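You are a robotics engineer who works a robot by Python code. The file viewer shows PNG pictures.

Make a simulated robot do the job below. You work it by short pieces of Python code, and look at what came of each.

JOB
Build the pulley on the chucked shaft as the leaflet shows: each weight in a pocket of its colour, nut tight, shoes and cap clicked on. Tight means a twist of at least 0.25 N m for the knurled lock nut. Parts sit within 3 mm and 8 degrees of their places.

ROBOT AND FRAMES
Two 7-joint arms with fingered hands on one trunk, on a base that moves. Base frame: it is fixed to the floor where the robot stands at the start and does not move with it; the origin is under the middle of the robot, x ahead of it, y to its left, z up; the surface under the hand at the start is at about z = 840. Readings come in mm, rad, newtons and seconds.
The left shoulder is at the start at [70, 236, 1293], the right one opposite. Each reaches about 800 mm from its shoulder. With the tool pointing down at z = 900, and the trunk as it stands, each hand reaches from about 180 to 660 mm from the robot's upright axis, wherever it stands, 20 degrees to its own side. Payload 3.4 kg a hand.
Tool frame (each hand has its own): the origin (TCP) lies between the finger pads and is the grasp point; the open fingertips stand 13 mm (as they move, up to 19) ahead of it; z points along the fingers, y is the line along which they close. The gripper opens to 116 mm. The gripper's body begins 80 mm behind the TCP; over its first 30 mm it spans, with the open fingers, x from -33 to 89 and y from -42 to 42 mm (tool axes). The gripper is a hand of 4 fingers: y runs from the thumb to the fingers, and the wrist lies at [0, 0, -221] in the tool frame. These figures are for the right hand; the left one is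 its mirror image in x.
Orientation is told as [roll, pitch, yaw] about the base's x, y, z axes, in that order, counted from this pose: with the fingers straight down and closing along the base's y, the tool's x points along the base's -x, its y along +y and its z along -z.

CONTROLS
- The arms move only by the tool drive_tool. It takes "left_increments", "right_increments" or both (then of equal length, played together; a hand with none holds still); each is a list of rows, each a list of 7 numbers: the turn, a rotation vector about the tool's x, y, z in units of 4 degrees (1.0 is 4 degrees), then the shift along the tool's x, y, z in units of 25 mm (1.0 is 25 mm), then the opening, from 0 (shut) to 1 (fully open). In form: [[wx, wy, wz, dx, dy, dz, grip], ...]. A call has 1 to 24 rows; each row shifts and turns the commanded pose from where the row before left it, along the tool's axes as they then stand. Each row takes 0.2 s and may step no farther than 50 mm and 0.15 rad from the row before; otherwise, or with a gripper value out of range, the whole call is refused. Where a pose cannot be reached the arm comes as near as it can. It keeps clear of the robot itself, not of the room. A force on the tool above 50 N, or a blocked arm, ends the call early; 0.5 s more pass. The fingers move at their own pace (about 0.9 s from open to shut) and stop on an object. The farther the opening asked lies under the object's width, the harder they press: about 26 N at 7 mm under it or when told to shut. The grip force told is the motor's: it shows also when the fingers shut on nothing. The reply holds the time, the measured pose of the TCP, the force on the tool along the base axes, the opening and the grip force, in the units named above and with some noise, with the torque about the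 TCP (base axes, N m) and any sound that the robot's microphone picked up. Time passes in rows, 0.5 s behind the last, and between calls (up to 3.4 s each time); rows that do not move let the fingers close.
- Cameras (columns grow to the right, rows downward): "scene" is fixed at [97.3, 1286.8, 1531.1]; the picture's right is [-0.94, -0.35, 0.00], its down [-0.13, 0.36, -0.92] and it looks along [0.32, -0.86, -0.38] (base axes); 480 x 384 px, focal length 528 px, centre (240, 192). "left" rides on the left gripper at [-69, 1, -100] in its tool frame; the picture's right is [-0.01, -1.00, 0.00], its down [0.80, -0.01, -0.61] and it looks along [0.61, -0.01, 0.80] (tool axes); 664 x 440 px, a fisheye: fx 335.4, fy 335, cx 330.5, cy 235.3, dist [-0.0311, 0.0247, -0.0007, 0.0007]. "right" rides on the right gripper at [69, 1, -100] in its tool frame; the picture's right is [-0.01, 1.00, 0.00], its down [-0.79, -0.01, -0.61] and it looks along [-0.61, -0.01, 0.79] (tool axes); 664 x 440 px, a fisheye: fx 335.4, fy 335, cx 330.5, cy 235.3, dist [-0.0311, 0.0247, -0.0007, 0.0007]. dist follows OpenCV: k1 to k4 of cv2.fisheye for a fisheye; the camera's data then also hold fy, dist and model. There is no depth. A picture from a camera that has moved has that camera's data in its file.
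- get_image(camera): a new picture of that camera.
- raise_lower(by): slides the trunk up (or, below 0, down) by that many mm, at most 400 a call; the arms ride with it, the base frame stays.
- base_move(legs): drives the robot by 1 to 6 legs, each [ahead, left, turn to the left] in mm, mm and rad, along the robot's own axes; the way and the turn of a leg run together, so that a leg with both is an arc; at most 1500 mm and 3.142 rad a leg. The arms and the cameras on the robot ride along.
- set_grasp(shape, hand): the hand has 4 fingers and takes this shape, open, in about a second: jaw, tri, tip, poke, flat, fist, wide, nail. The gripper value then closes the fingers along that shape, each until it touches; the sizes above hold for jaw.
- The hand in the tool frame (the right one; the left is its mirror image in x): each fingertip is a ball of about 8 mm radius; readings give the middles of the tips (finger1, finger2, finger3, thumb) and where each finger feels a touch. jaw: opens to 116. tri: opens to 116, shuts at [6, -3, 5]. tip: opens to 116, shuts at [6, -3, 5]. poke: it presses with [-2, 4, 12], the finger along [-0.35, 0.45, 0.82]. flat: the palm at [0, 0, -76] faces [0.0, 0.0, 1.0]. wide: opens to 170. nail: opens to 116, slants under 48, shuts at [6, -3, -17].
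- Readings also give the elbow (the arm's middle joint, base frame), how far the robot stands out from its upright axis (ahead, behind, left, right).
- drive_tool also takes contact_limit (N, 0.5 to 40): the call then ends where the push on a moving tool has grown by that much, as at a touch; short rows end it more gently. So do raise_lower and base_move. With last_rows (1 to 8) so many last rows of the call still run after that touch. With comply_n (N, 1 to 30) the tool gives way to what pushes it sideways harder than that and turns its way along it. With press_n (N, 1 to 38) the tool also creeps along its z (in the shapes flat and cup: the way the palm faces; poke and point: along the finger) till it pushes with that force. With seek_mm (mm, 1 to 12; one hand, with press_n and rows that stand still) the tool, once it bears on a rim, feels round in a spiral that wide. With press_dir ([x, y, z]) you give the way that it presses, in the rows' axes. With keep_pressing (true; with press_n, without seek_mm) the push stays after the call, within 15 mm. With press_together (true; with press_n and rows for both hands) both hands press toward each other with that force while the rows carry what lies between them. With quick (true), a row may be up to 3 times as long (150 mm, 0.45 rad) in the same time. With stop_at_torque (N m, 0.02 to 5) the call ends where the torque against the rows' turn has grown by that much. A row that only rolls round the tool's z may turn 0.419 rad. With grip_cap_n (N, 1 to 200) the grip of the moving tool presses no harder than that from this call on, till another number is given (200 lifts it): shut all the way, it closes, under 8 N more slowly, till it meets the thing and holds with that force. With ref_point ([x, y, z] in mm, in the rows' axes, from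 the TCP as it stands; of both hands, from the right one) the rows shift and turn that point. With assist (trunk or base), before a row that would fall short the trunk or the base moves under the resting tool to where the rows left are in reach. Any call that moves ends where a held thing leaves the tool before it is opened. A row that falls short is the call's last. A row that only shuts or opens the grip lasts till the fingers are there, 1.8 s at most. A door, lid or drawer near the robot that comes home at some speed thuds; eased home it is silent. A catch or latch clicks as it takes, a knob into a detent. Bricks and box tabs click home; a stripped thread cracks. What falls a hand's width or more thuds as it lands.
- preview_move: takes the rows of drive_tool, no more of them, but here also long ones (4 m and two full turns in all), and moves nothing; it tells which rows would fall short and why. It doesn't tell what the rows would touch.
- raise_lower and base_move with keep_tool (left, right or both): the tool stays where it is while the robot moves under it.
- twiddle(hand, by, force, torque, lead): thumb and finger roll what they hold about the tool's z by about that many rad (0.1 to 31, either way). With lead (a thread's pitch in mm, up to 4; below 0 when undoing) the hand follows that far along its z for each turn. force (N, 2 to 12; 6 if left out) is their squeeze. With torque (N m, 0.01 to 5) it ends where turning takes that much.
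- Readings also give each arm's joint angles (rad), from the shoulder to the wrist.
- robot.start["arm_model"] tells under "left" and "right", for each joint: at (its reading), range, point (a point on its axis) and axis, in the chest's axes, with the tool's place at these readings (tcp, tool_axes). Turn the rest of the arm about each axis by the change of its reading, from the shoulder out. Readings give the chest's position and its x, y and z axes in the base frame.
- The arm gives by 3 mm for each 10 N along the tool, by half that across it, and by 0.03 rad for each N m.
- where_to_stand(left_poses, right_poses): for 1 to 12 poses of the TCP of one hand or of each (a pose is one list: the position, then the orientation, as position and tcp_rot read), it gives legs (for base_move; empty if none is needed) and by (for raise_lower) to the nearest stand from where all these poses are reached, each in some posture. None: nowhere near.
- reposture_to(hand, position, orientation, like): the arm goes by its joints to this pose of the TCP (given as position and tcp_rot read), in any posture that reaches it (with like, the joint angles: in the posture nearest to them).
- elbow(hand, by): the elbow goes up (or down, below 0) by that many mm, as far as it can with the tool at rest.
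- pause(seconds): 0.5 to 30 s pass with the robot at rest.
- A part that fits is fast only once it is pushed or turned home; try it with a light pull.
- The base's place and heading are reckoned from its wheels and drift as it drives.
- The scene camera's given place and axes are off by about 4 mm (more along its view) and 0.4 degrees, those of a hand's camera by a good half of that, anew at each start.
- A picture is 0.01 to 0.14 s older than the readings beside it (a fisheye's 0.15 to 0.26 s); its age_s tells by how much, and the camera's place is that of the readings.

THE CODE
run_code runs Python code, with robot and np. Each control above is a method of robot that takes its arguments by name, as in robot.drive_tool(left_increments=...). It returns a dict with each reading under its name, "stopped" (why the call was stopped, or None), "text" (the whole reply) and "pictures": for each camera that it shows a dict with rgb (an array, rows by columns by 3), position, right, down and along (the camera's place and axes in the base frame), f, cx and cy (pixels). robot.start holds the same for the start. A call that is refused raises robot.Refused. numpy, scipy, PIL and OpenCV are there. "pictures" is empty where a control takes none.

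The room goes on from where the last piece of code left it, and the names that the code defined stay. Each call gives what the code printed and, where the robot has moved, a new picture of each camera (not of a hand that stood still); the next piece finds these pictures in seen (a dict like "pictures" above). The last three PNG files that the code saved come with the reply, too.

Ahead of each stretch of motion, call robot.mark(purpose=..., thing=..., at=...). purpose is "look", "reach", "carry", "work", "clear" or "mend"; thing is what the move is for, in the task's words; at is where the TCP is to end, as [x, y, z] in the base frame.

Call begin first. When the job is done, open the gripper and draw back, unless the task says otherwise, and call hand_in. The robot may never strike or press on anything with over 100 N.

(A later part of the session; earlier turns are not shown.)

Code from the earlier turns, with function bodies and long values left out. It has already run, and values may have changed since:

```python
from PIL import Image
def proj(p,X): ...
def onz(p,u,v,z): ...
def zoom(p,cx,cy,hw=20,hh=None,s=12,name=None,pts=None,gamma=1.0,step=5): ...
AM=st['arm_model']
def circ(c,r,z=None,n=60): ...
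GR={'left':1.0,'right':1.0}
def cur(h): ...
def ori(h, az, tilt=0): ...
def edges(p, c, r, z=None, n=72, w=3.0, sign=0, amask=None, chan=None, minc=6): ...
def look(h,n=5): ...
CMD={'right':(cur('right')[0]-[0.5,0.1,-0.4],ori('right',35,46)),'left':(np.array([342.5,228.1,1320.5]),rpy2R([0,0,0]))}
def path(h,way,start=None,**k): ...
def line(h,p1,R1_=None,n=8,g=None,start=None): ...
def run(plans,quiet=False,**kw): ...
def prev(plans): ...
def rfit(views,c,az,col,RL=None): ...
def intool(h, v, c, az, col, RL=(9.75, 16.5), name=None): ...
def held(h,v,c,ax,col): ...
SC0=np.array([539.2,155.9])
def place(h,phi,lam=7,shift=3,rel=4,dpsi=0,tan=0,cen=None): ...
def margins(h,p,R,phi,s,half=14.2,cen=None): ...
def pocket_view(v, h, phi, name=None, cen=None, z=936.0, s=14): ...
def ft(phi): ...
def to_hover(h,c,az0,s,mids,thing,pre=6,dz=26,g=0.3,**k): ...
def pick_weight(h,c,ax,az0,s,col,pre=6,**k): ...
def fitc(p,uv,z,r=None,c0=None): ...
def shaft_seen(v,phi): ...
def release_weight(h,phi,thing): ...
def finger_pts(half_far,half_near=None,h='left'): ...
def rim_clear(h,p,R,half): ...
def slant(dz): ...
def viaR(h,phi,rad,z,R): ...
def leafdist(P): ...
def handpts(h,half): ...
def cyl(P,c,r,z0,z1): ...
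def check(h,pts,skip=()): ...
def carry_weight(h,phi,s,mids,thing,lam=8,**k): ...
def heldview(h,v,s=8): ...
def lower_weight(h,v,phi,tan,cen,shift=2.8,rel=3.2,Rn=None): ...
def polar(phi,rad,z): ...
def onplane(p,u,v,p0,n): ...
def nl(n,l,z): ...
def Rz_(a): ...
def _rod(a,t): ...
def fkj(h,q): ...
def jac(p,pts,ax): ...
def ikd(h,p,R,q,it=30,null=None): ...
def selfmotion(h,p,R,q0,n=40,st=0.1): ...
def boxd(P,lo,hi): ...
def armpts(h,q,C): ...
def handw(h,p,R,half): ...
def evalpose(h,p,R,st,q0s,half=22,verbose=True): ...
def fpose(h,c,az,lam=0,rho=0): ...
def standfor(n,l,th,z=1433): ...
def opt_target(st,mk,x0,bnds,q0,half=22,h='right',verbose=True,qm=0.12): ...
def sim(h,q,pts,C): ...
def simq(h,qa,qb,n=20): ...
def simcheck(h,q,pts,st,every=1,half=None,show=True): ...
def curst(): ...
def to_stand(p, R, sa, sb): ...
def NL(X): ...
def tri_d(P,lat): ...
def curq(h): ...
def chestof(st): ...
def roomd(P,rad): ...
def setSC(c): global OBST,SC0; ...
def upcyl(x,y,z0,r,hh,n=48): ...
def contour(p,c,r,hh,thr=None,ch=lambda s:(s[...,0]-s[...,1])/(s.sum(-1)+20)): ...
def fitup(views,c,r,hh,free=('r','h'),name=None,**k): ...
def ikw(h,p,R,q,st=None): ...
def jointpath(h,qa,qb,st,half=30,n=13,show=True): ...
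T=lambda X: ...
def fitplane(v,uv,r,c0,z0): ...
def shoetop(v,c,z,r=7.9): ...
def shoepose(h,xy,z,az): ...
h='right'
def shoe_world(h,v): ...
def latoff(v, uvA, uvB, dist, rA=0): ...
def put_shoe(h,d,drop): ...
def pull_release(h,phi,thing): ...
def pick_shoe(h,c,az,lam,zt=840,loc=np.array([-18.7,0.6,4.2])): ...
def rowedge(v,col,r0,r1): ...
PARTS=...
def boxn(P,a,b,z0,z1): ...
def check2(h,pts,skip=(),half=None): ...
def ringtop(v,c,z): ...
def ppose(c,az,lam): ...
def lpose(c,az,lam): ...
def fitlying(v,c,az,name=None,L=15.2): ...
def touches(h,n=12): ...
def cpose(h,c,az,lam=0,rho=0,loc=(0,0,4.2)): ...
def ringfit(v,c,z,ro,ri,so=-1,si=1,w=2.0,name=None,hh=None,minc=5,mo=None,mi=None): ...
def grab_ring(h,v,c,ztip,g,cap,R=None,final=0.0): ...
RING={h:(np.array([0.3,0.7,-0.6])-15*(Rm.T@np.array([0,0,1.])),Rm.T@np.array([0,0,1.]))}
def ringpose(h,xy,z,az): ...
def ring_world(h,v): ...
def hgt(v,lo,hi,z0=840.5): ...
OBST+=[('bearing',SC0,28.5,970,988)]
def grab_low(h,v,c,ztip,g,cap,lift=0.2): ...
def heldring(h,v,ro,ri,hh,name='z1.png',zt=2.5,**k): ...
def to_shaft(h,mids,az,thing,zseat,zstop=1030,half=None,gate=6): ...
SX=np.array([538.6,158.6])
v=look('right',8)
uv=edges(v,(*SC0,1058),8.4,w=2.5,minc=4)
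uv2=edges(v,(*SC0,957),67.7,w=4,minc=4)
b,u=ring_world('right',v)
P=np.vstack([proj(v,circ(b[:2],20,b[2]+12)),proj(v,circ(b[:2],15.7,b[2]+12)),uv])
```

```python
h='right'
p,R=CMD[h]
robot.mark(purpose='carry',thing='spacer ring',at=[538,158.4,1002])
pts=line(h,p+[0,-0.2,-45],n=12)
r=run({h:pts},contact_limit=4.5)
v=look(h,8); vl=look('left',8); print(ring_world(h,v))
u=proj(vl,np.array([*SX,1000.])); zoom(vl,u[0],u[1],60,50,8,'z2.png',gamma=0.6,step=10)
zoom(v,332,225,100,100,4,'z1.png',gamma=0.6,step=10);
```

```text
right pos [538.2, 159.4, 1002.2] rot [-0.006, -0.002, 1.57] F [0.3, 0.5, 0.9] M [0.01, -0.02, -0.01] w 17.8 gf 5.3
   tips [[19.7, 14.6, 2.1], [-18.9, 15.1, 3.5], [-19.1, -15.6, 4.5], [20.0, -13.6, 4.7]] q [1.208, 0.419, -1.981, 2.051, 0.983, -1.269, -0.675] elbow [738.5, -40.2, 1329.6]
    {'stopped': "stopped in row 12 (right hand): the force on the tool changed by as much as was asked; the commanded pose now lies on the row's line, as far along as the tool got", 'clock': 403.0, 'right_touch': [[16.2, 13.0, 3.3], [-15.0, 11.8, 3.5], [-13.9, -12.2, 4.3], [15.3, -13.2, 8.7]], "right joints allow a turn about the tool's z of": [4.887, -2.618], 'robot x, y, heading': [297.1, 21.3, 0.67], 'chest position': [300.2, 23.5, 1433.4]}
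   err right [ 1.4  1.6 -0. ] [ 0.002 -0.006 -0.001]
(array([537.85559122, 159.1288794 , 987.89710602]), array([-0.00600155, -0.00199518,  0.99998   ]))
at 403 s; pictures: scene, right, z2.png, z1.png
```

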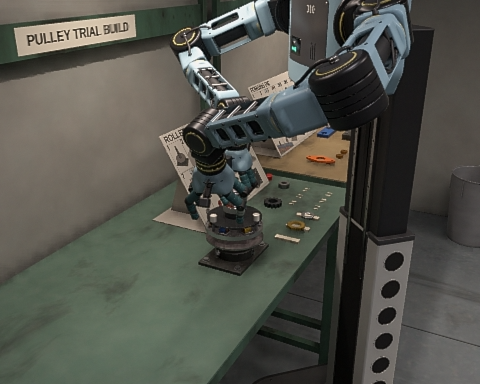

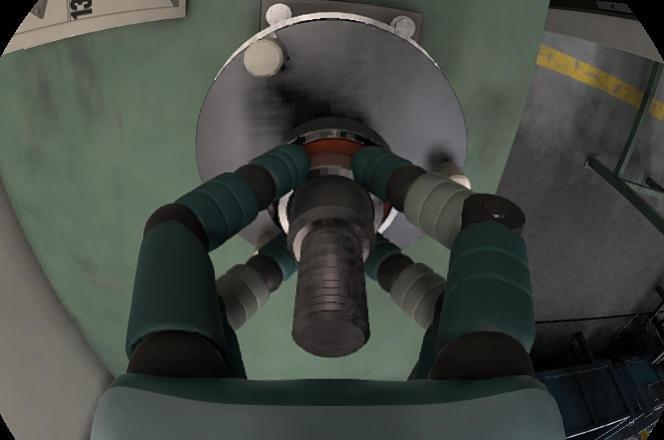

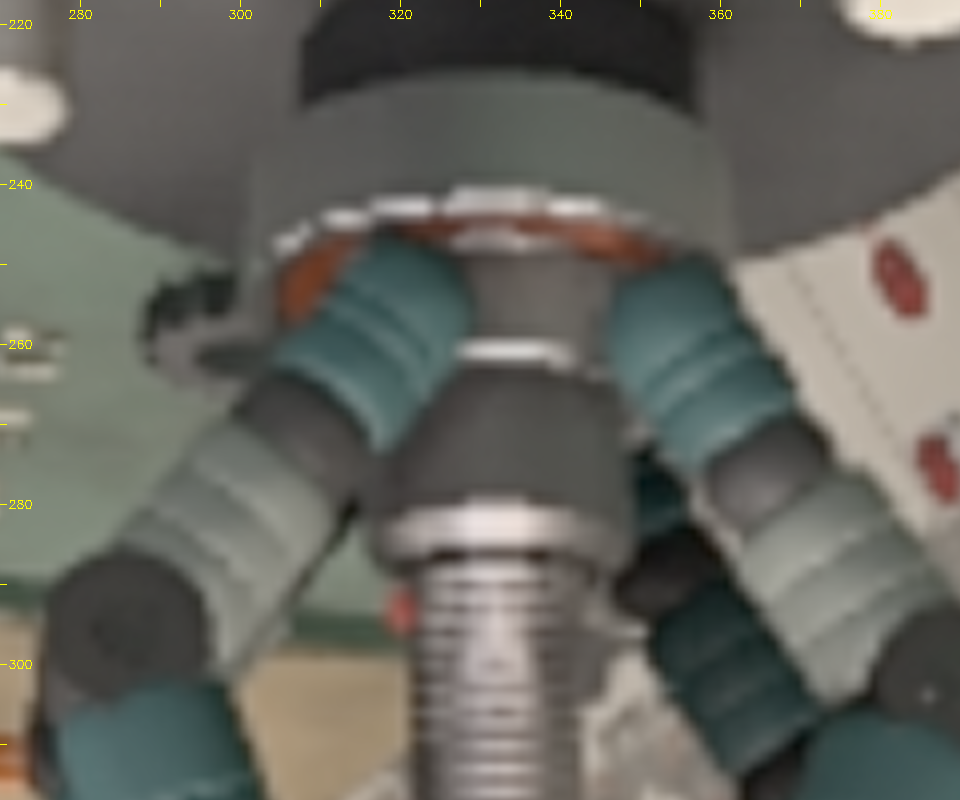

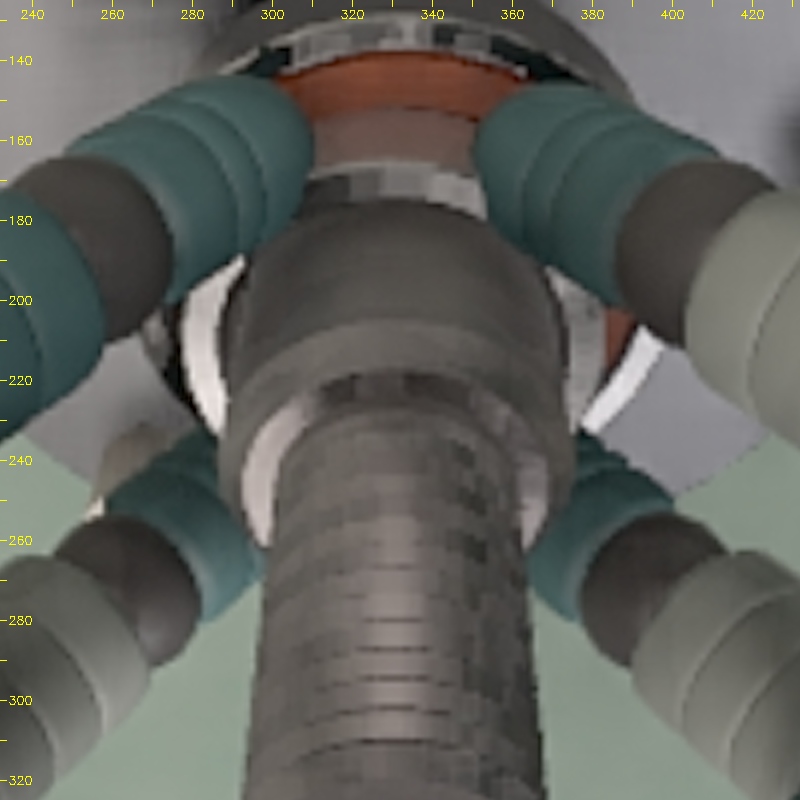

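```python
print(PARTS); print(OBST)
print(curst())
```

```text
{'spacer': ((579, 29), 21, 852), 'gold': ((431, -48), 27, 854.5), 'washer': ((417, -130), 20, 851), 'sprocket': ((545, -185), 30, 855), 'nut': ((553, -338), 20, 858), 'cap': ((620, -386), 15, 865)}
[('shaft', array([538.6, 159. ]), 10, 900, 1058), ('shaft2', array([538.6, 159. ]), 15, 900, 1021), ('sheaves', array([538.6, 159. ]), 73, 886, 958), ('hub', array([538.6, 159. ]), 25, 950, 973), ('shoe', array([573.5219732 , 207.42050999]), 8, 955, 972), ('shoe', array([479.20562168, 165.03306094]), 8, 955, 972), ('shoe', array([563.07240512, 104.54642906]), 8, 955, 972), ('bearing', array([538.6, 159. ]), 28.5, 970, 988)]
(297.1, 21.3, 0.67, 1433.4)
at 403 s; pictures: none, as the robot has not moved
```

View /tmp

```text
4.0K	/tmp
```

```python
h='right'
PARTS.pop('spacer',None)
OBST.append(('spacer',np.array(SC0),20,986,1000))
p,R=CMD[h]
for az in (90,60,30,0):
    way=[(p+[0,0,6],R,0.42),(p+[0,0,76],R,0.5),(np.array([545,60,1075.]),ori(h,90+(az-90)*0.2),0.6),(np.array([550,-40,960.]),ori(h,90+(az-90)*0.6),0.7),(np.array([545,-185,905.]),ori(h,az),0.7)]
    g0=GR[h]; GR[h]=0.42
    pts=path(h,way,step=38,blend=20); GR[h]=g0
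    print(az); check2(h,pts); qs=simcheck(h,curq(h),pts,curst())
```

```text
90
near 15 {'shaft': (17.9, 0), 'shaft2': (12.9, 0), 'bearing': (22.0, 0), 'spacer': (15.4, 0)}
15 {'Hshaft': (13, 0), 'lim': (0, 5), 'err': (-26, 5)} q end [ 0.91  1.32 -2.57  2.19 -0.1  -0.77 -0.62] el [ 702. -294. 1364.]
60
near 15 {'shaft': (17.9, 0), 'shaft2': (12.9, 0), 'bearing': (22.0, 0), 'spacer': (15.4, 0)}
15 {'Hshaft': (13, 0), 'lim': (0, 5), 'err': (-26, 5)} q end [ 0.82  1.35 -2.47  2.19 -0.08 -0.77 -0.14] el [ 697. -301. 1364.]
30
near 15 {'shaft': (17.9, 0), 'shaft2': (12.9, 0), 'bearing': (22.0, 0), 'spacer': (15.4, 0)}
15 {'Hshaft': (13, 0), 'lim': (0, 5), 'err': (-26, 5)} q end [ 0.73  1.37 -2.36  2.19 -0.07 -0.77  0.34] el [ 691. -307. 1365.]
0
near 16 {'shaft': (17.9, 0), 'shaft2': (12.9, 0), 'bearing': (22.9, 0), 'spacer': (16.1, 0)}
16 {'Hshaft': (13, 0), 'lim': (0, 5), 'err': (-25, 5)} q end [ 0.64  1.39 -2.26  2.19 -0.06 -0.77  0.83] el [ 687. -311. 1365.]
at 403 s; pictures: none, as the robot has not moved
```

```python
p,R=CMD[h]
for az in (90,):
    way=[(p+[0,0,10],R,0.55),(p+[1,-90,10],R,0.62),(np.array([546,10,975.]),ori(h,90),0.7),(np.array([548,-60,935.]),ori(h,90),0.7),(np.array([545,-185,903.]),ori(h,az),0.7)]
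    g0=GR[h]; GR[h]=0.5
    pts=path(h,way,step=36,blend=18); GR[h]=g0
    print(az); check2(h,pts); qs=simcheck(h,curq(h),pts,curst())
print([x[0].round() for x in pts])
```

```text
90
near 13 {'shaft': (20.8, 0), 'shaft2': (16.2, 0), 'bearing': (12.9, 0), 'spacer': (12.1, 0)}
13 {'Hshaft': (16, 0), 'lim': (0, 10), 'err': (-1, 0)} q end [ 0.91  1.31 -2.57  2.18 -0.1  -0.77 -0.61] el [ 703. -292. 1362.]
[array([ 537.,  148., 1011.]), array([ 537.,  117., 1012.]), array([ 538.,   84., 1012.]), array([ 540.,   54., 1003.]), array([544.,  27., 986.]), array([546.,  -1., 969.]), array([547., -30., 952.]), array([548., -58., 937.]), array([547., -90., 927.]), array([ 547., -121.,  919.]), array([ 546., -153.,  911.]), array([ 545., -175.,  905.]), array([ 545., -185.,  903.])]
at 403 s; pictures: none, as the robot has not moved
```

```python
print(np.array(AM[h]['range']).round(2).tolist())
for q in qs: print(q.round(2))
print(prev({h:pts})['text'])
```

```text
[[-1.15, 2.97], [-0.4, 2.57], [-2.57, 2.57], [0.03, 2.51], [-2.86, 2.86], [-2.01, 2.01], [-3.0, 3.0]]
[ 1.22  0.45 -1.98  2.1   0.99 -1.28 -0.67]
[ 1.22  0.54 -2.03  2.2   0.93 -1.28 -0.64]
[ 1.22  0.63 -2.09  2.3   0.85 -1.27 -0.61]
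[ 1.21  0.72 -2.16  2.35  0.76 -1.25 -0.61]
[ 1.18  0.79 -2.24  2.36  0.65 -1.2  -0.62]
[ 1.15  0.87 -2.31  2.36  0.54 -1.15 -0.63]
[ 1.11  0.94 -2.38  2.34  0.43 -1.09 -0.63]
[ 1.08  1.   -2.44  2.31  0.32 -1.03 -0.63]
[ 1.05  1.08 -2.49  2.3   0.21 -0.98 -0.63]
[ 1.02  1.16 -2.55  2.27  0.11 -0.91 -0.63]
[ 0.97  1.24 -2.57  2.23  0.   -0.85 -0.63]
[ 0.92  1.29 -2.57  2.2  -0.07 -0.79 -0.62]
[ 0.91  1.31 -2.57  2.18 -0.1  -0.77 -0.61]
every row is in reach
right fingertips at the last pose, as now bent (base frame): [[532.0, -202.0, 899.0], [532.0, -164.0, 898.0], [563.0, -164.0, 898.0], [561.0, -202.0, 898.0]]
every row is in reach
right fingertips at the last pose, as now bent (base frame): [[532.0, -202.0, 899.0], [532.0, -164.0, 898.0], [563.0, -164.0, 898.0], [561.0, -202.0, 898.0]]
at 403 s; pictures: scene
```

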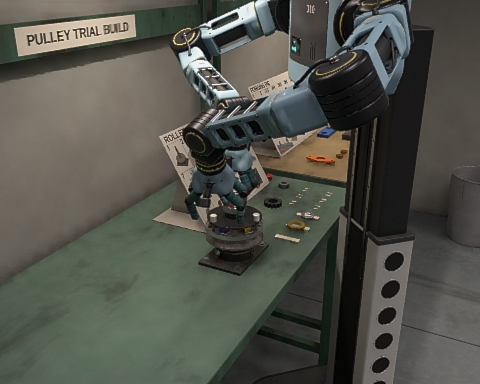

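```python
p,R=CMD[h]
robot.mark(purpose='clear',thing='spacer ring',at=list(p+[0,-90,10]))
r=run({h:[(p+[0,0,0.6],R,0.5)]*2},quiet=True); print(r[h+'_fingertips'],r['stopped'])
robot.mark(purpose='reach',thing='dark sprocket',at=[545,-185,852])
r=run({h:pts})
v=look(h,8); vl=look('left',8)
u=proj(vl,np.array([*SX,1000.])); zoom(vl,u[0],u[1],60,50,8,'z2.png',gamma=0.6,step=10)
u=proj(v,np.array([545,-185,854.])); zoom(v,u[0],u[1],75,65,6,'z1.png',gamma=0.6,step=10);
```

```text
[[19.2, 37.1, 4.8], [-19.0, 36.6, 4.1], [-19.4, -37.6, 5.0], [18.6, -36.1, 5.1]] None
right pos [547.6, -183.8, 900.9] rot [-0.005, -0.007, 1.572] F [-0.3, 0.5, 0.3] M [0.03, 0.05, -0.01] w 83.2 gf 0.0
   tips [[19.1, 49.0, 5.4], [-18.6, 48.2, 4.9], [-19.0, -48.6, 5.2], [17.8, -47.6, 4.9]] q [0.543, 1.389, -2.164, 2.173, -0.075, -0.759, -0.744] elbow [684.5, -313.1, 1364.6]
    {'stopped': None, 'clock': 407.6, "right joints allow a turn about the tool's z of": [3.84, -2.269], 'robot x, y, heading': [297.1, 21.3, 0.67], 'chest position': [301.2, 20.9, 1432.3]}
   err right [ 2.6  1.2 -2.1] [ 0.007 -0.005  0.001]
at 408 s; pictures: scene, right, z2.png, z1.png
```

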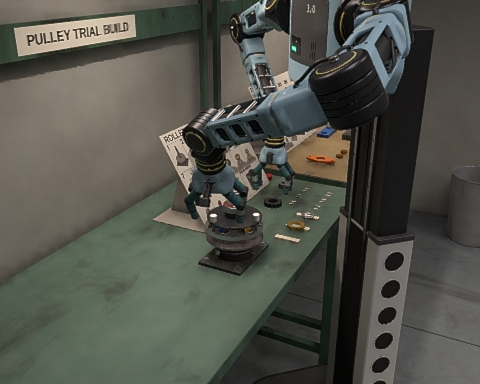

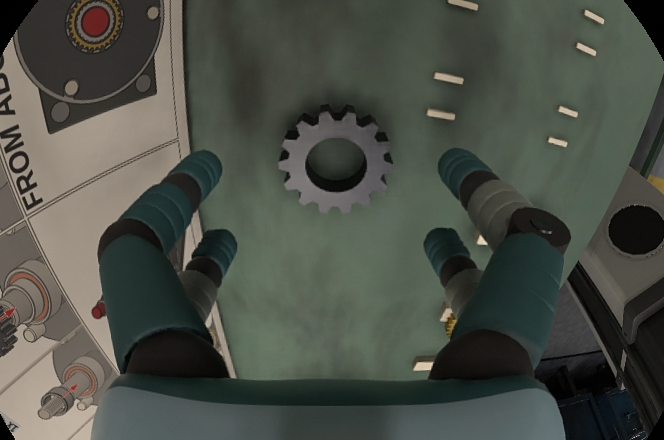

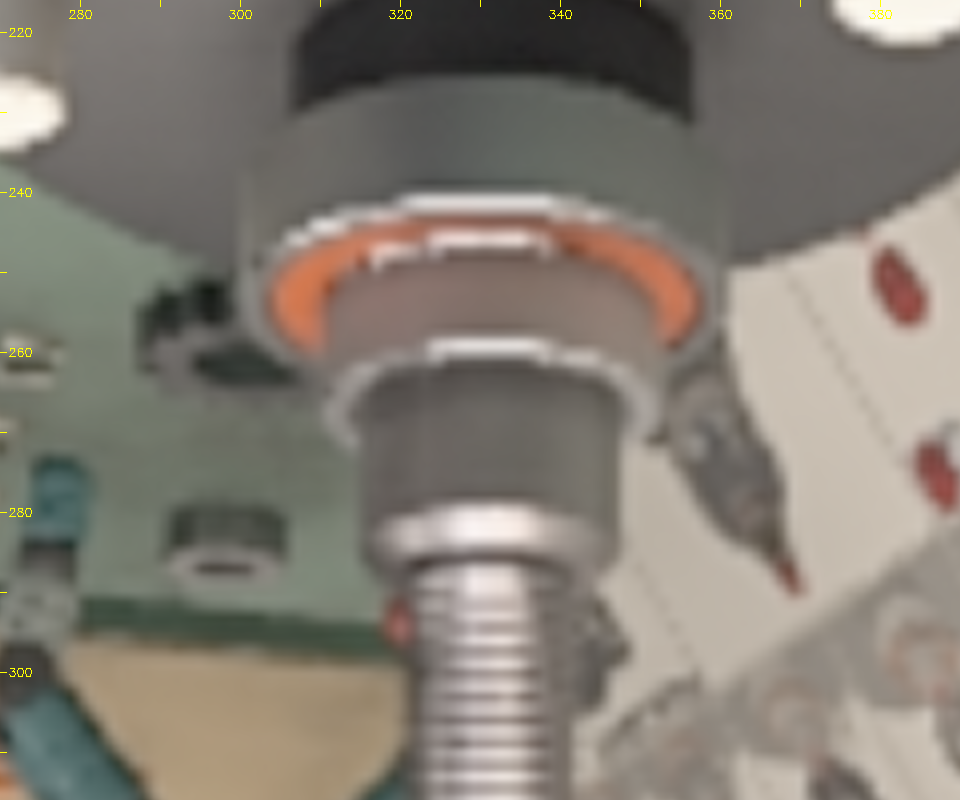

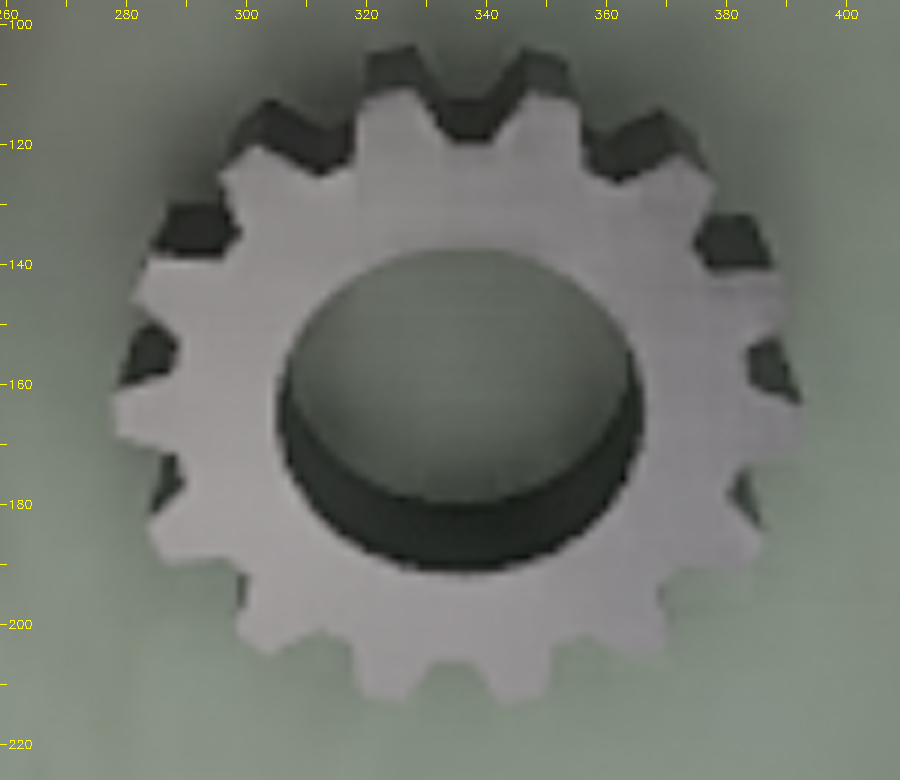

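```python
c0=onz(v,335.5,163,853); print(c0)
for z in (851,853,855):
    c0=onz(v,335.5,163,z)
    uv=edges(v,c0,15.7,w=2,minc=3); f=fitc(v,uv,z,None,c0[:2]); 
    tips=[(324,110.5),(351,111),(375,124.5),(390,144),(392,167),(384,189),(366.5,205),(345,213),(322.5,212.7),(301,203.5),(285,187),(278,165),(282.5,142.5),(299,123)]
    print(z,f,fitc(v,np.array(tips),z))
# bottom rim of the bore (near side)
bot=[(308,160),(311,168),(318,174.5),(326,178.5),(336,180),(346,178.5),(355,174),(361,167),(363.5,160)]
for z in (838,840,842): print(z,fitc(v,np.array(bot),z))
```

```text
[ 544.27168967 -183.75395608  853.        ]
851 (array([ 544.12, -181.4 ,   15.48]), np.float64(0.08), 69) (array([ 544.21, -181.31,   29.05]), np.float64(0.2), 14)
853 (array([ 544.15, -182.41,   15.28]), np.float64(0.09), 62) (array([ 544.24, -182.28,   28.67]), np.float64(0.2), 14)
855 (array([ 544.19, -183.38,   15.08]), np.float64(0.09), 56) (array([ 544.26, -183.26,   28.29]), np.float64(0.19), 14)
838 (array([ 543.86, -181.28,   15.34]), np.float64(0.08), 9)
840 (array([ 543.89, -182.17,   15.15]), np.float64(0.08), 9)
842 (array([ 543.92, -183.07,   14.96]), np.float64(0.08), 9)
at 408 s; pictures: none, as the robot has not moved
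```

```python
robot.mark(purpose='reach',thing='dark sprocket',at=[544.1,-182,853.8])
v=grab_low(h,v,(544.1,-182.0),850.8,0.58,11,lift=0.6)
heldring(h,v,25,15.4,14,zt=1.0)
```

```text
down [ -3.1   1.8 -45.7]
None None [ 545.4 -181.7  854.4] [0.3, 0.0, 0.2]
right pos [545.9, -181.9, 854.4] rot [-0.004, -0.005, 1.57] F [0.2, 0.6, 0.4] M [-0.04, 0.0, 0.03] w 41.5 gf 11.2
   tips [[18.8, 28.3, 4.5], [-19.3, 28.6, 4.0], [-18.6, -28.5, 4.8], [18.7, -28.7, 4.4]] q [0.476, 1.22, -2.133, 1.979, -0.098, -0.723, -0.642] elbow [684.2, -290.7, 1321.3]
    {'stopped': None, 'clock': 412.8, 'right_touch': [[16.4, 24.6, 5.1], [-15.3, 25.6, 4.0], [-17.2, -23.7, 5.4], [14.3, -23.3, 4.6]], "right joints allow a turn about the tool's z of": [4.014, -2.618], 'robot x, y, heading': [297.1, 21.3, 0.67], 'chest position': [301.4, 20.8, 1432.3]}
   err right [ 4.   1.3 -1. ] [ 0.005 -0.004 -0.001]
outer (array([ 546.48, -181.62,   24.72]), np.float64(0.63), 51) bore (array([ 545.56, -182.54,   15.16]), np.float64(0.07), 57)
   in tool [ 0.64  0.34 -0.5 ]
outer (array([ 545.64, -181.46,   24.05]), np.float64(0.52), 57) bore (array([ 545.53, -181.53,   15.37]), np.float64(0.06), 72)
   in tool [-0.36  0.37  1.  ]
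outer (array([ 546.24, -181.01,   25.17]), np.float64(0.55), 51) bore (array([ 545.56, -180.52,   15.59]), np.float64(0.06), 72)
   in tool [-1.37  0.35  2.51]
at 413 s; pictures: scene, right, z1.png
```

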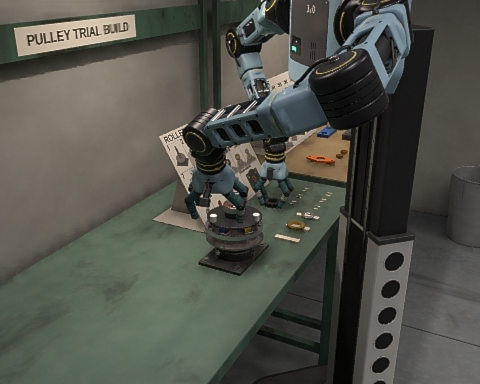

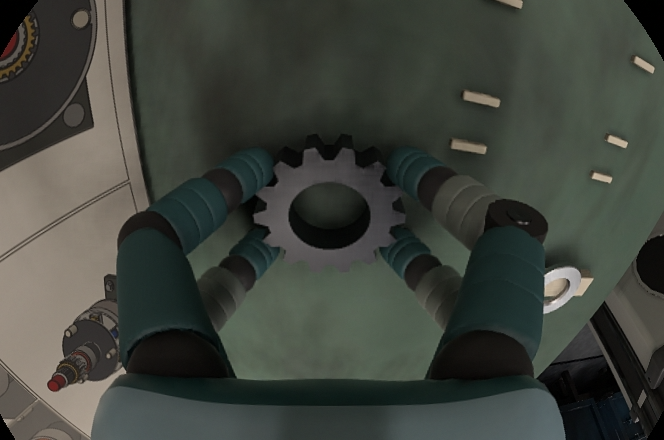

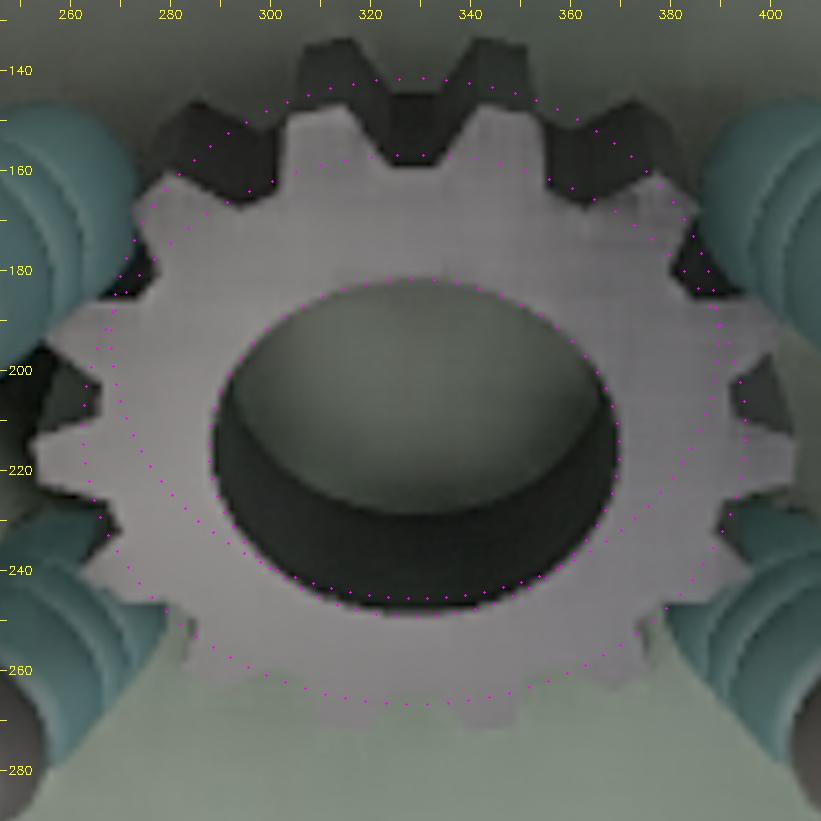

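```python
p,Rm=v['tcp']
RING[h]=(np.array([-0.1,0.37,14.8]),Rm.T@np.array([0,0,1.]))
PARTS.pop('sprocket',None)
p,R=CMD[h]
mids=[(p+[0,0,30],R,0.0),(np.array([555,-60,935.]),R,0.0),(np.array([572,30,1000.]),R,0.0),(np.array([580,95,1075.]),R,0.0),(np.array([565,130,1090.]),R,0.0)]
e=np.array([2.2,0.9,0.8]); top=ringpose(h,SX-e[:2],1074,90)
pts=path(h,list(mids)+[top],step=35,blend=20); check2(h,pts,half=29); qs=simcheck(h,curq(h),pts,curst(),half=29)
for (p_,R_,_),q in zip(pts,qs):
    b=p_+R_@RING[h][0]; print(b.round(),round(np.hypot(*(b[:2]-SC0))),q.round(2))
```

```text
near 15 {'shaft': (17.9, 12), 'table': (20.6, 0)}
15 {'Hshaft': (18, 12), 'lim': (11, 9), 'err': (-1, 14)} q end [ 1.08  0.51 -1.62  2.24  1.05 -1.61 -0.75] el [ 742.  -68. 1313.]
[ 542. -182.  859.] 341 [ 0.5   1.28 -2.15  2.07 -0.07 -0.75 -0.69]
[ 544. -163.  879.] 322 [ 0.55  1.31 -2.14  2.16  0.   -0.81 -0.76]
[ 547. -132.  891.] 291 [ 0.61  1.28 -2.12  2.22  0.1  -0.89 -0.82]
[ 550. -101.  904.] 260 [ 0.66  1.24 -2.08  2.27  0.2  -0.97 -0.85]
[554. -70. 917.] 229 [ 0.7   1.18 -2.05  2.3   0.3  -1.05 -0.87]
[558. -41. 934.] 201 [ 0.76  1.13 -2.    2.33  0.4  -1.13 -0.89]
[563. -14. 953.] 175 [ 0.81  1.09 -1.95  2.36  0.5  -1.2  -0.9 ]
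[568.  13. 973.] 149 [ 0.87  1.03 -1.9   2.38  0.61 -1.27 -0.91]
[573.  38. 994.] 126 [ 0.92  0.98 -1.84  2.39  0.72 -1.34 -0.9 ]
[ 575.   60. 1019.] 106 [ 0.98  0.93 -1.77  2.4   0.82 -1.41 -0.9 ]
[ 578.   82. 1045.] 87 [ 1.03  0.87 -1.71  2.4   0.93 -1.47 -0.89]
[ 574.  106. 1065.] 64 [ 1.07  0.78 -1.65  2.36  1.02 -1.53 -0.86]
[ 559.  134. 1074.] 33 [ 1.09  0.65 -1.62  2.3   1.06 -1.58 -0.81]
[ 544.  151. 1074.] 10 [ 1.08  0.55 -1.62  2.26  1.05 -1.6  -0.76]
[ 536.  158. 1074.] 3 [ 1.08  0.51 -1.62  2.24  1.05 -1.61 -0.75]
at 413 s; pictures: none, as the robot has not moved
```

```python
v,vl=to_shaft(h,mids,90,'dark sprocket',1000,zstop=1028,half=29)
uv=edges(v,(*SC0,1058),8.4,w=2.5,minc=4); print('top',fitc(v,uv,1058,None,np.array(SC0)))
b,u=ring_world(h,v)
uv=edges(v,(b[0],b[1],b[2]+14),15.4,w=1.5,sign=1,minc=4); print('bore',fitc(v,uv,b[2]+14,None,b[:2]))
```

```text
near 15 {'shaft': (17.9, 12), 'table': (20.6, 0)}
15 {'Hshaft': (18, 12), 'lim': (11, 9), 'err': (-1, 14)} q end [ 1.08  0.51 -1.62  2.24  1.05 -1.61 -0.75] el [ 742.  -68. 1313.]
every row is in reach
right fingertips at the last pose, as now bent (base frame): [[510.0, 140.0, 1084.0], [509.0, 178.0, 1085.0], [567.0, 178.0, 1085.0], [566.0, 140.0, 1085.0]]
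None [[18.8, 28.3, 4.5], [-19.2, 28.4, 2.7], [-18.6, -28.5, 4.8], [19.2, -26.5, 4.4]] None
right pos [537.4, 158.5, 1042.7] rot [-0.004, -0.005, 1.57] F [-0.5, 0.2, -1.9] M [0.02, -0.02, 0.0] w 41.4 gf 10.8
   tips [[18.8, 28.3, 4.5], [-19.2, 28.4, 2.7], [-18.6, -29.4, 3.3], [19.2, -26.5, 4.4]] q [1.023, 0.506, -1.702, 2.155, 0.941, -1.52, -0.773] elbow [735.9, -71.5, 1296.8]
    {'stopped': None, 'clock': 419.6, 'right_touch': [[15.3, 23.3, 4.9], [-14.9, 24.3, 4.6], [-17.1, -23.7, 3.4], [14.6, -23.4, 3.6]], "right joints allow a turn about the tool's z of": [4.887, -2.443], 'robot x, y, heading': [297.1, 21.3, 0.67], 'chest position': [301.2, 22.8, 1433.6]}
   err right [ 0.7  1.  -0.1] [ 0.    -0.    -0.001]
(array([ 537.08934147,  158.67425269, 1027.89932342]), array([-0., -0.,  1.]))
top (array([536.83, 156.88,   8.2 ]), np.float64(0.07), 39)
bore (array([537.1 , 158.92,  15.33]), np.float64(0.09), 58)
at 420 s; pictures: scene, right, z1.png, z2.png
```

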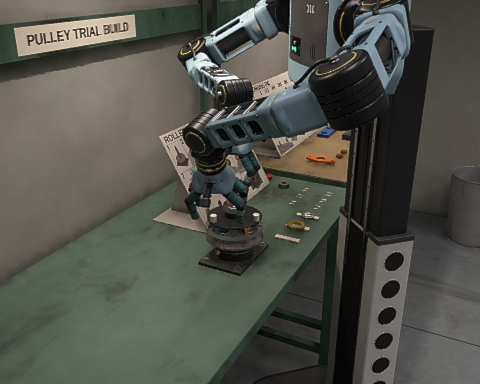

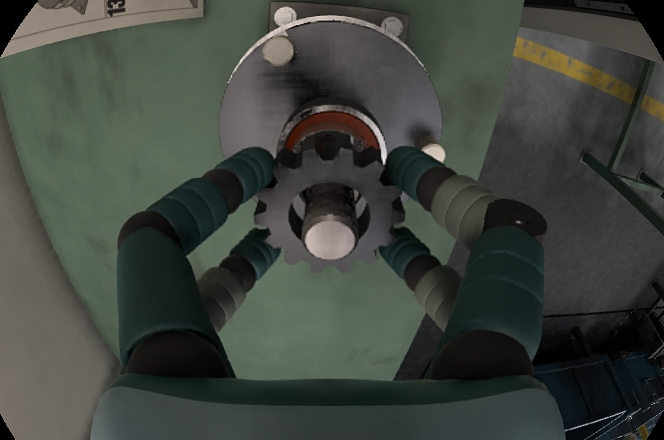

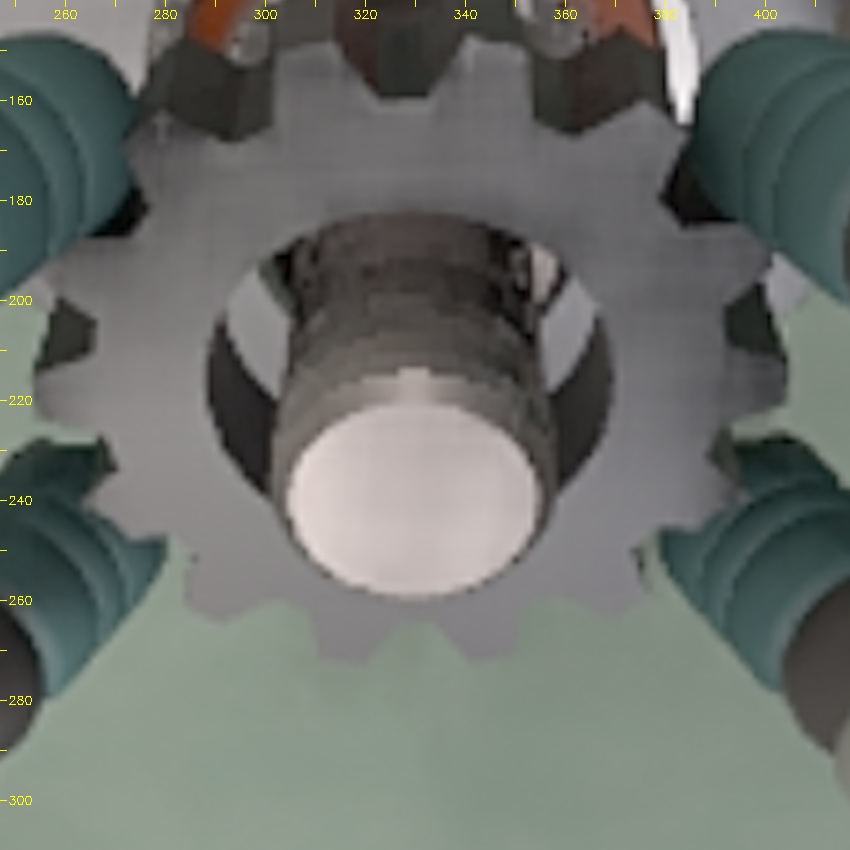

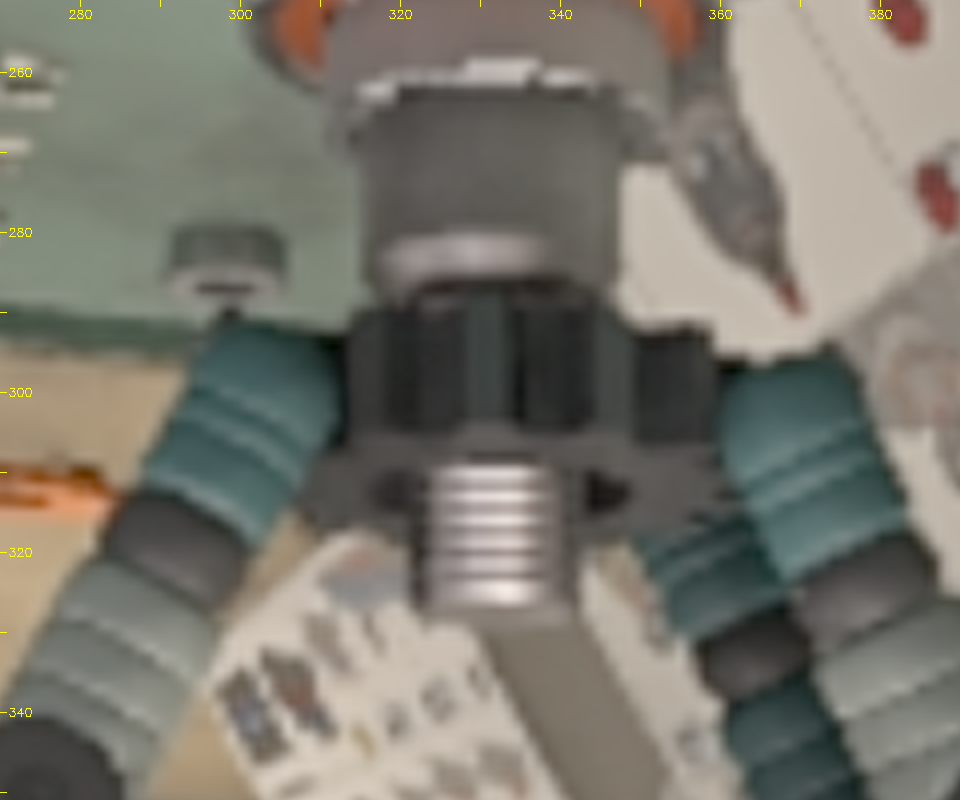

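```python
def offs(v,zb,hh,ri=15.4):
    c=np.array([537.,157.5])
    for it in range(2):
        uv=edges(v,(*c,1058),8.35,w=1.8,minc=4); f=fitc(v,uv,1058,None,c); c=f[0][:2]
    print('top',f); rr=f[0][2]
    pc=v['position']; d=np.array([*c,1058])-pc; X=pc+d*8.36/rr; print('top by size',X.round(2))
    uv2=edges(v,(*SC0,957),67.7,w=4,minc=4); print('plate',fitc(v,uv2,957,None,np.array(SC0)))
    b,u=ring_world('right',v); print('ring model',b.round(2))
    uv=edges(v,(b[0],b[1],b[2]+hh),ri,w=1.5,sign=0,minc=4); print('bore',fitc(v,uv,b[2]+hh,None,b[:2]))
v=look(h,10); offs(v,1028,14)
```

```text
top (array([536.77, 156.81,   8.19]), np.float64(0.05), 71)
top by size [ 536.79  158.25 1056.2 ]
plate (array([536.87, 156.9 ,  67.38]), np.float64(0.36), 58)
ring model [ 537.09  158.67 1027.9 ]
bore (array([537.12, 158.92,  15.3 ]), np.float64(0.09), 61)
at 420 s; pictures: none, as the robot has not moved
```

```python
p,R=CMD[h]
robot.mark(purpose='carry',thing='dark sprocket',at=[537.5,158,1014.8])
pts=line(h,p+[-0.3,-1.1,-4],n=1); pts+=line(h,p+[-0.3,-1.3,-30.5],n=8,start=pts[-1][:2])
r=run({h:pts},contact_limit=5.5)
v=look(h,8); vl=look('left',8); print(ring_world(h,v))
u=proj(vl,np.array([*SX,1010.])); zoom(vl,u[0],u[1],60,50,8,'z2.png',gamma=0.6,step=10)
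zoom(v,332,225,100,100,4,'z1.png',gamma=0.6,step=10);
```

```text
right pos [537.5, 158.5, 1014.9] rot [-0.004, -0.005, 1.57] F [-0.1, 1.1, -0.5] M [0.0, 0.05, -0.01] w 41.5 gf 10.8
   tips [[18.8, 28.1, 3.7], [-18.9, 28.9, 4.1], [-18.6, -29.4, 3.3], [19.2, -26.5, 4.4]] q [0.983, 0.499, -1.742, 2.091, 0.883, -1.461, -0.792] elbow [725.9, -73.8, 1286.1]
    {'stopped': "stopped in row 9 (right hand): the force on the tool changed by as much as was asked; the commanded pose now lies on the row's line, as far along as the tool got", 'clock': 422.3, 'right_touch': [[16.3, 23.4, 4.0], [-15.5, 25.5, 4.0], [-17.0, -24.5, 3.7], [15.1, -23.5, 4.2]], "right joints allow a turn about the tool's z of": [4.887, -2.793], 'robot x, y, heading': [297.1, 21.3, 0.67], 'chest position': [301.3, 22.9, 1433.6]}
   err right [ 1.1  2.3 -0. ] [ 0.    -0.    -0.001]
(array([ 537.18934147,  158.67425269, 1000.09932342]), array([-0., -0.,  1.]))
at 422 s; pictures: scene, right, z2.png, z1.png
```

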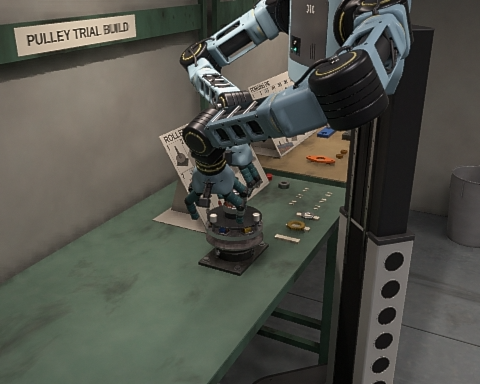

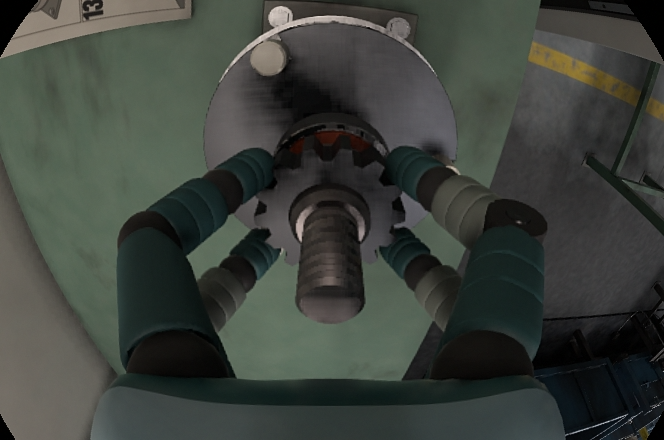

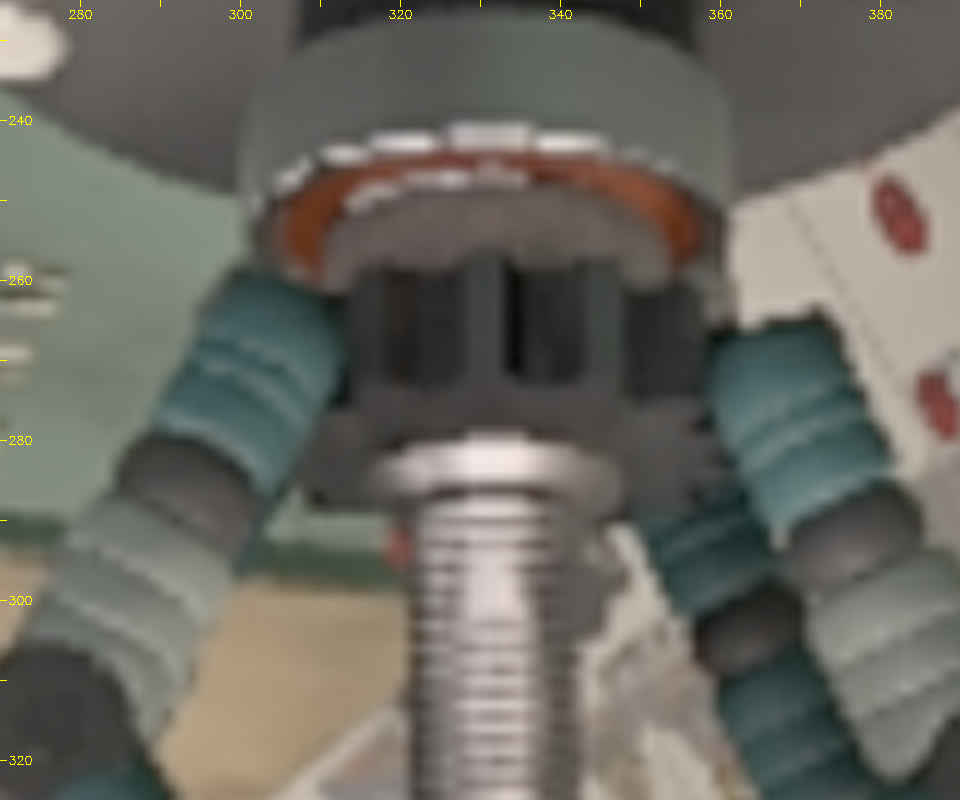

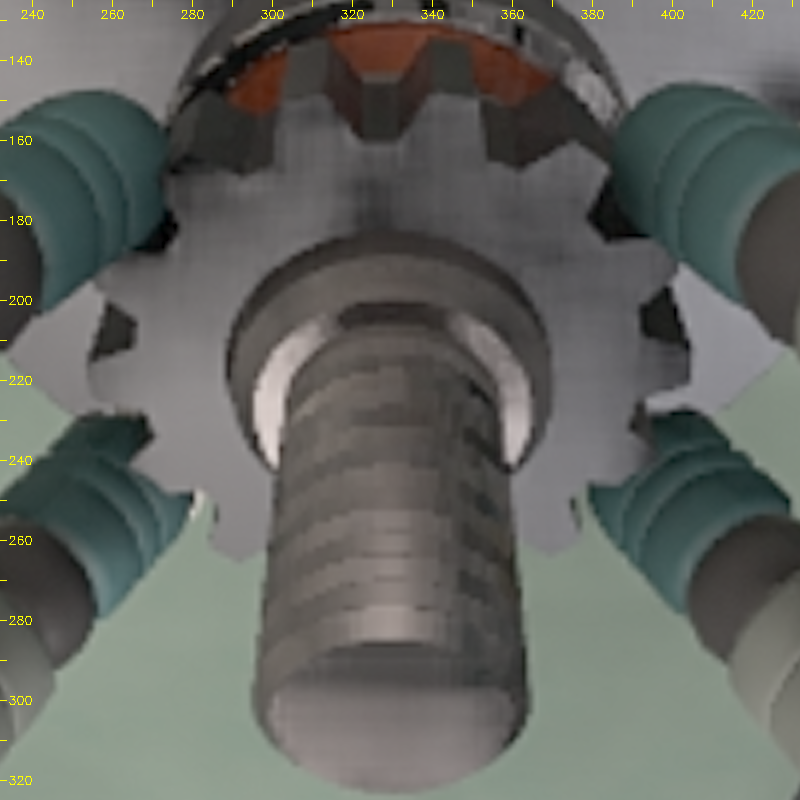

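```python
OBST.append(('sprocket',np.array(SC0),29,1000,1014))
p,R=CMD[h]
way=[(p+[0,0,12],R,0.7),(p+[1,-85,8],R,0.7),(np.array([525,15,965.]),ori(h,115),0.68),(np.array([475,-30,920.]),ori(h,150),0.66),(np.array([429,-49,895.]),ori(h,174),0.64)]
g0=GR[h]; GR[h]=0.66
pts=path(h,way,step=34,blend=18); GR[h]=g0
check2(h,pts); qs=simcheck(h,curq(h),pts,curst())
for x,q in zip(pts,qs): print(x[0].round(),q.round(2))
r0=prev({h:pts})
```

```text
near 16 {'shaft2': (23.9, 0), 'sheaves': (24.2, 5), 'shoe': (23.7, 4), 'sprocket': (10.9, 0)}
16 {'Hshaft': (24, 0), 'lim': (9, 15), 'err': (0, 15)} q end [ 0.81  0.48 -2.48  2.12  0.21 -1.23 -1.65] el [ 700. -105. 1245.]
[ 537.  148. 1024.] [ 0.99  0.53 -1.74  2.14  0.89 -1.48 -0.78]
[ 537.  117. 1025.] [ 0.98  0.62 -1.78  2.24  0.84 -1.47 -0.76]
[ 537.   84. 1023.] [ 0.96  0.73 -1.82  2.33  0.78 -1.45 -0.75]
[ 535.   61. 1013.] [ 0.95  0.79 -1.89  2.37  0.71 -1.41 -0.82]
[532.  45. 996.] [ 0.94  0.81 -1.97  2.36  0.64 -1.36 -0.93]
[528.  29. 979.] [ 0.93  0.83 -2.04  2.34  0.57 -1.31 -1.03]
[523.  14. 964.] [ 0.92  0.83 -2.11  2.32  0.51 -1.27 -1.12]
[513.   4. 954.] [ 0.92  0.81 -2.16  2.31  0.45 -1.25 -1.2 ]
[503.  -5. 945.] [ 0.91  0.78 -2.21  2.29  0.4  -1.24 -1.27]
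[492. -14. 936.] [ 0.9   0.75 -2.27  2.27  0.36 -1.22 -1.34]
[482. -24. 926.] [ 0.89  0.71 -2.32  2.25  0.31 -1.21 -1.41]
[471. -32. 918.] [ 0.87  0.67 -2.36  2.22  0.28 -1.21 -1.47]
[457. -38. 910.] [ 0.85  0.61 -2.4   2.19  0.25 -1.22 -1.53]
[443. -43. 903.] [ 0.83  0.54 -2.44  2.16  0.23 -1.22 -1.59]
[433. -47. 897.] [ 0.82  0.5  -2.47  2.13  0.22 -1.23 -1.63]
[429. -49. 895.] [ 0.81  0.48 -2.48  2.12  0.21 -1.23 -1.65]
every row is in reach
right fingertips at the last pose, as now bent (base frame): [[448.0, -76.0, 889.0], [410.0, -73.0, 889.0], [416.0, -16.0, 890.0], [454.0, -22.0, 890.0]]
at 422 s; pictures: scene
```

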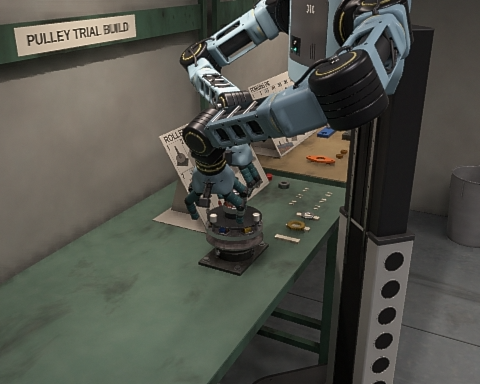

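```python
p,R=CMD[h]
robot.mark(purpose='clear',thing='dark sprocket',at=list(p+[0,-85,8]))
r=run({h:[(p+[0,0.8,0.6],R,0.66)]*2},quiet=True); print(r[h+'_fingertips'],r['stopped'])
robot.mark(purpose='reach',thing='gold toothed wheel',at=[431,-48,854])
r=run({h:pts})
v=look(h,8); vl=look('left',8)
u=proj(vl,np.array([*SX,1010.])); zoom(vl,u[0],u[1],60,50,8,'z2.png',gamma=0.6,step=10)
u=proj(v,np.array([431,-48,852.])); zoom(v,u[0],u[1],80,80,5,'z1.png',gamma=0.6,step=10);
```

```text
[[19.0, 45.9, 5.3], [-19.0, 46.0, 4.1], [-19.2, -46.3, 4.8], [18.4, -46.5, 4.0]] None
right pos [432.7, -46.7, 894.3] rot [-0.005, 0.007, 3.04] F [0.9, -0.1, 0.5] M [0.03, -0.01, -0.02] w 74.5 gf 0.1
   tips [[19.0, 45.9, 5.3], [-19.0, 46.0, 4.1], [-19.2, -46.3, 4.8], [18.4, -46.5, 4.0]] q [0.576, 0.679, -2.215, 2.119, 0.117, -1.272, -1.915] elbow [681.7, -173.3, 1234.8]
    {'stopped': None, 'clock': 427.3, "right joints allow a turn about the tool's z of": [6.283, -1.396], 'robot x, y, heading': [297.1, 21.3, 0.67], 'chest position': [299.7, 22.0, 1434.0]}
   err right [ 3.7  2.3 -0.7] [ 0.004 -0.007  0.003]
at 427 s; pictures: scene, right, z2.png, z1.png
```

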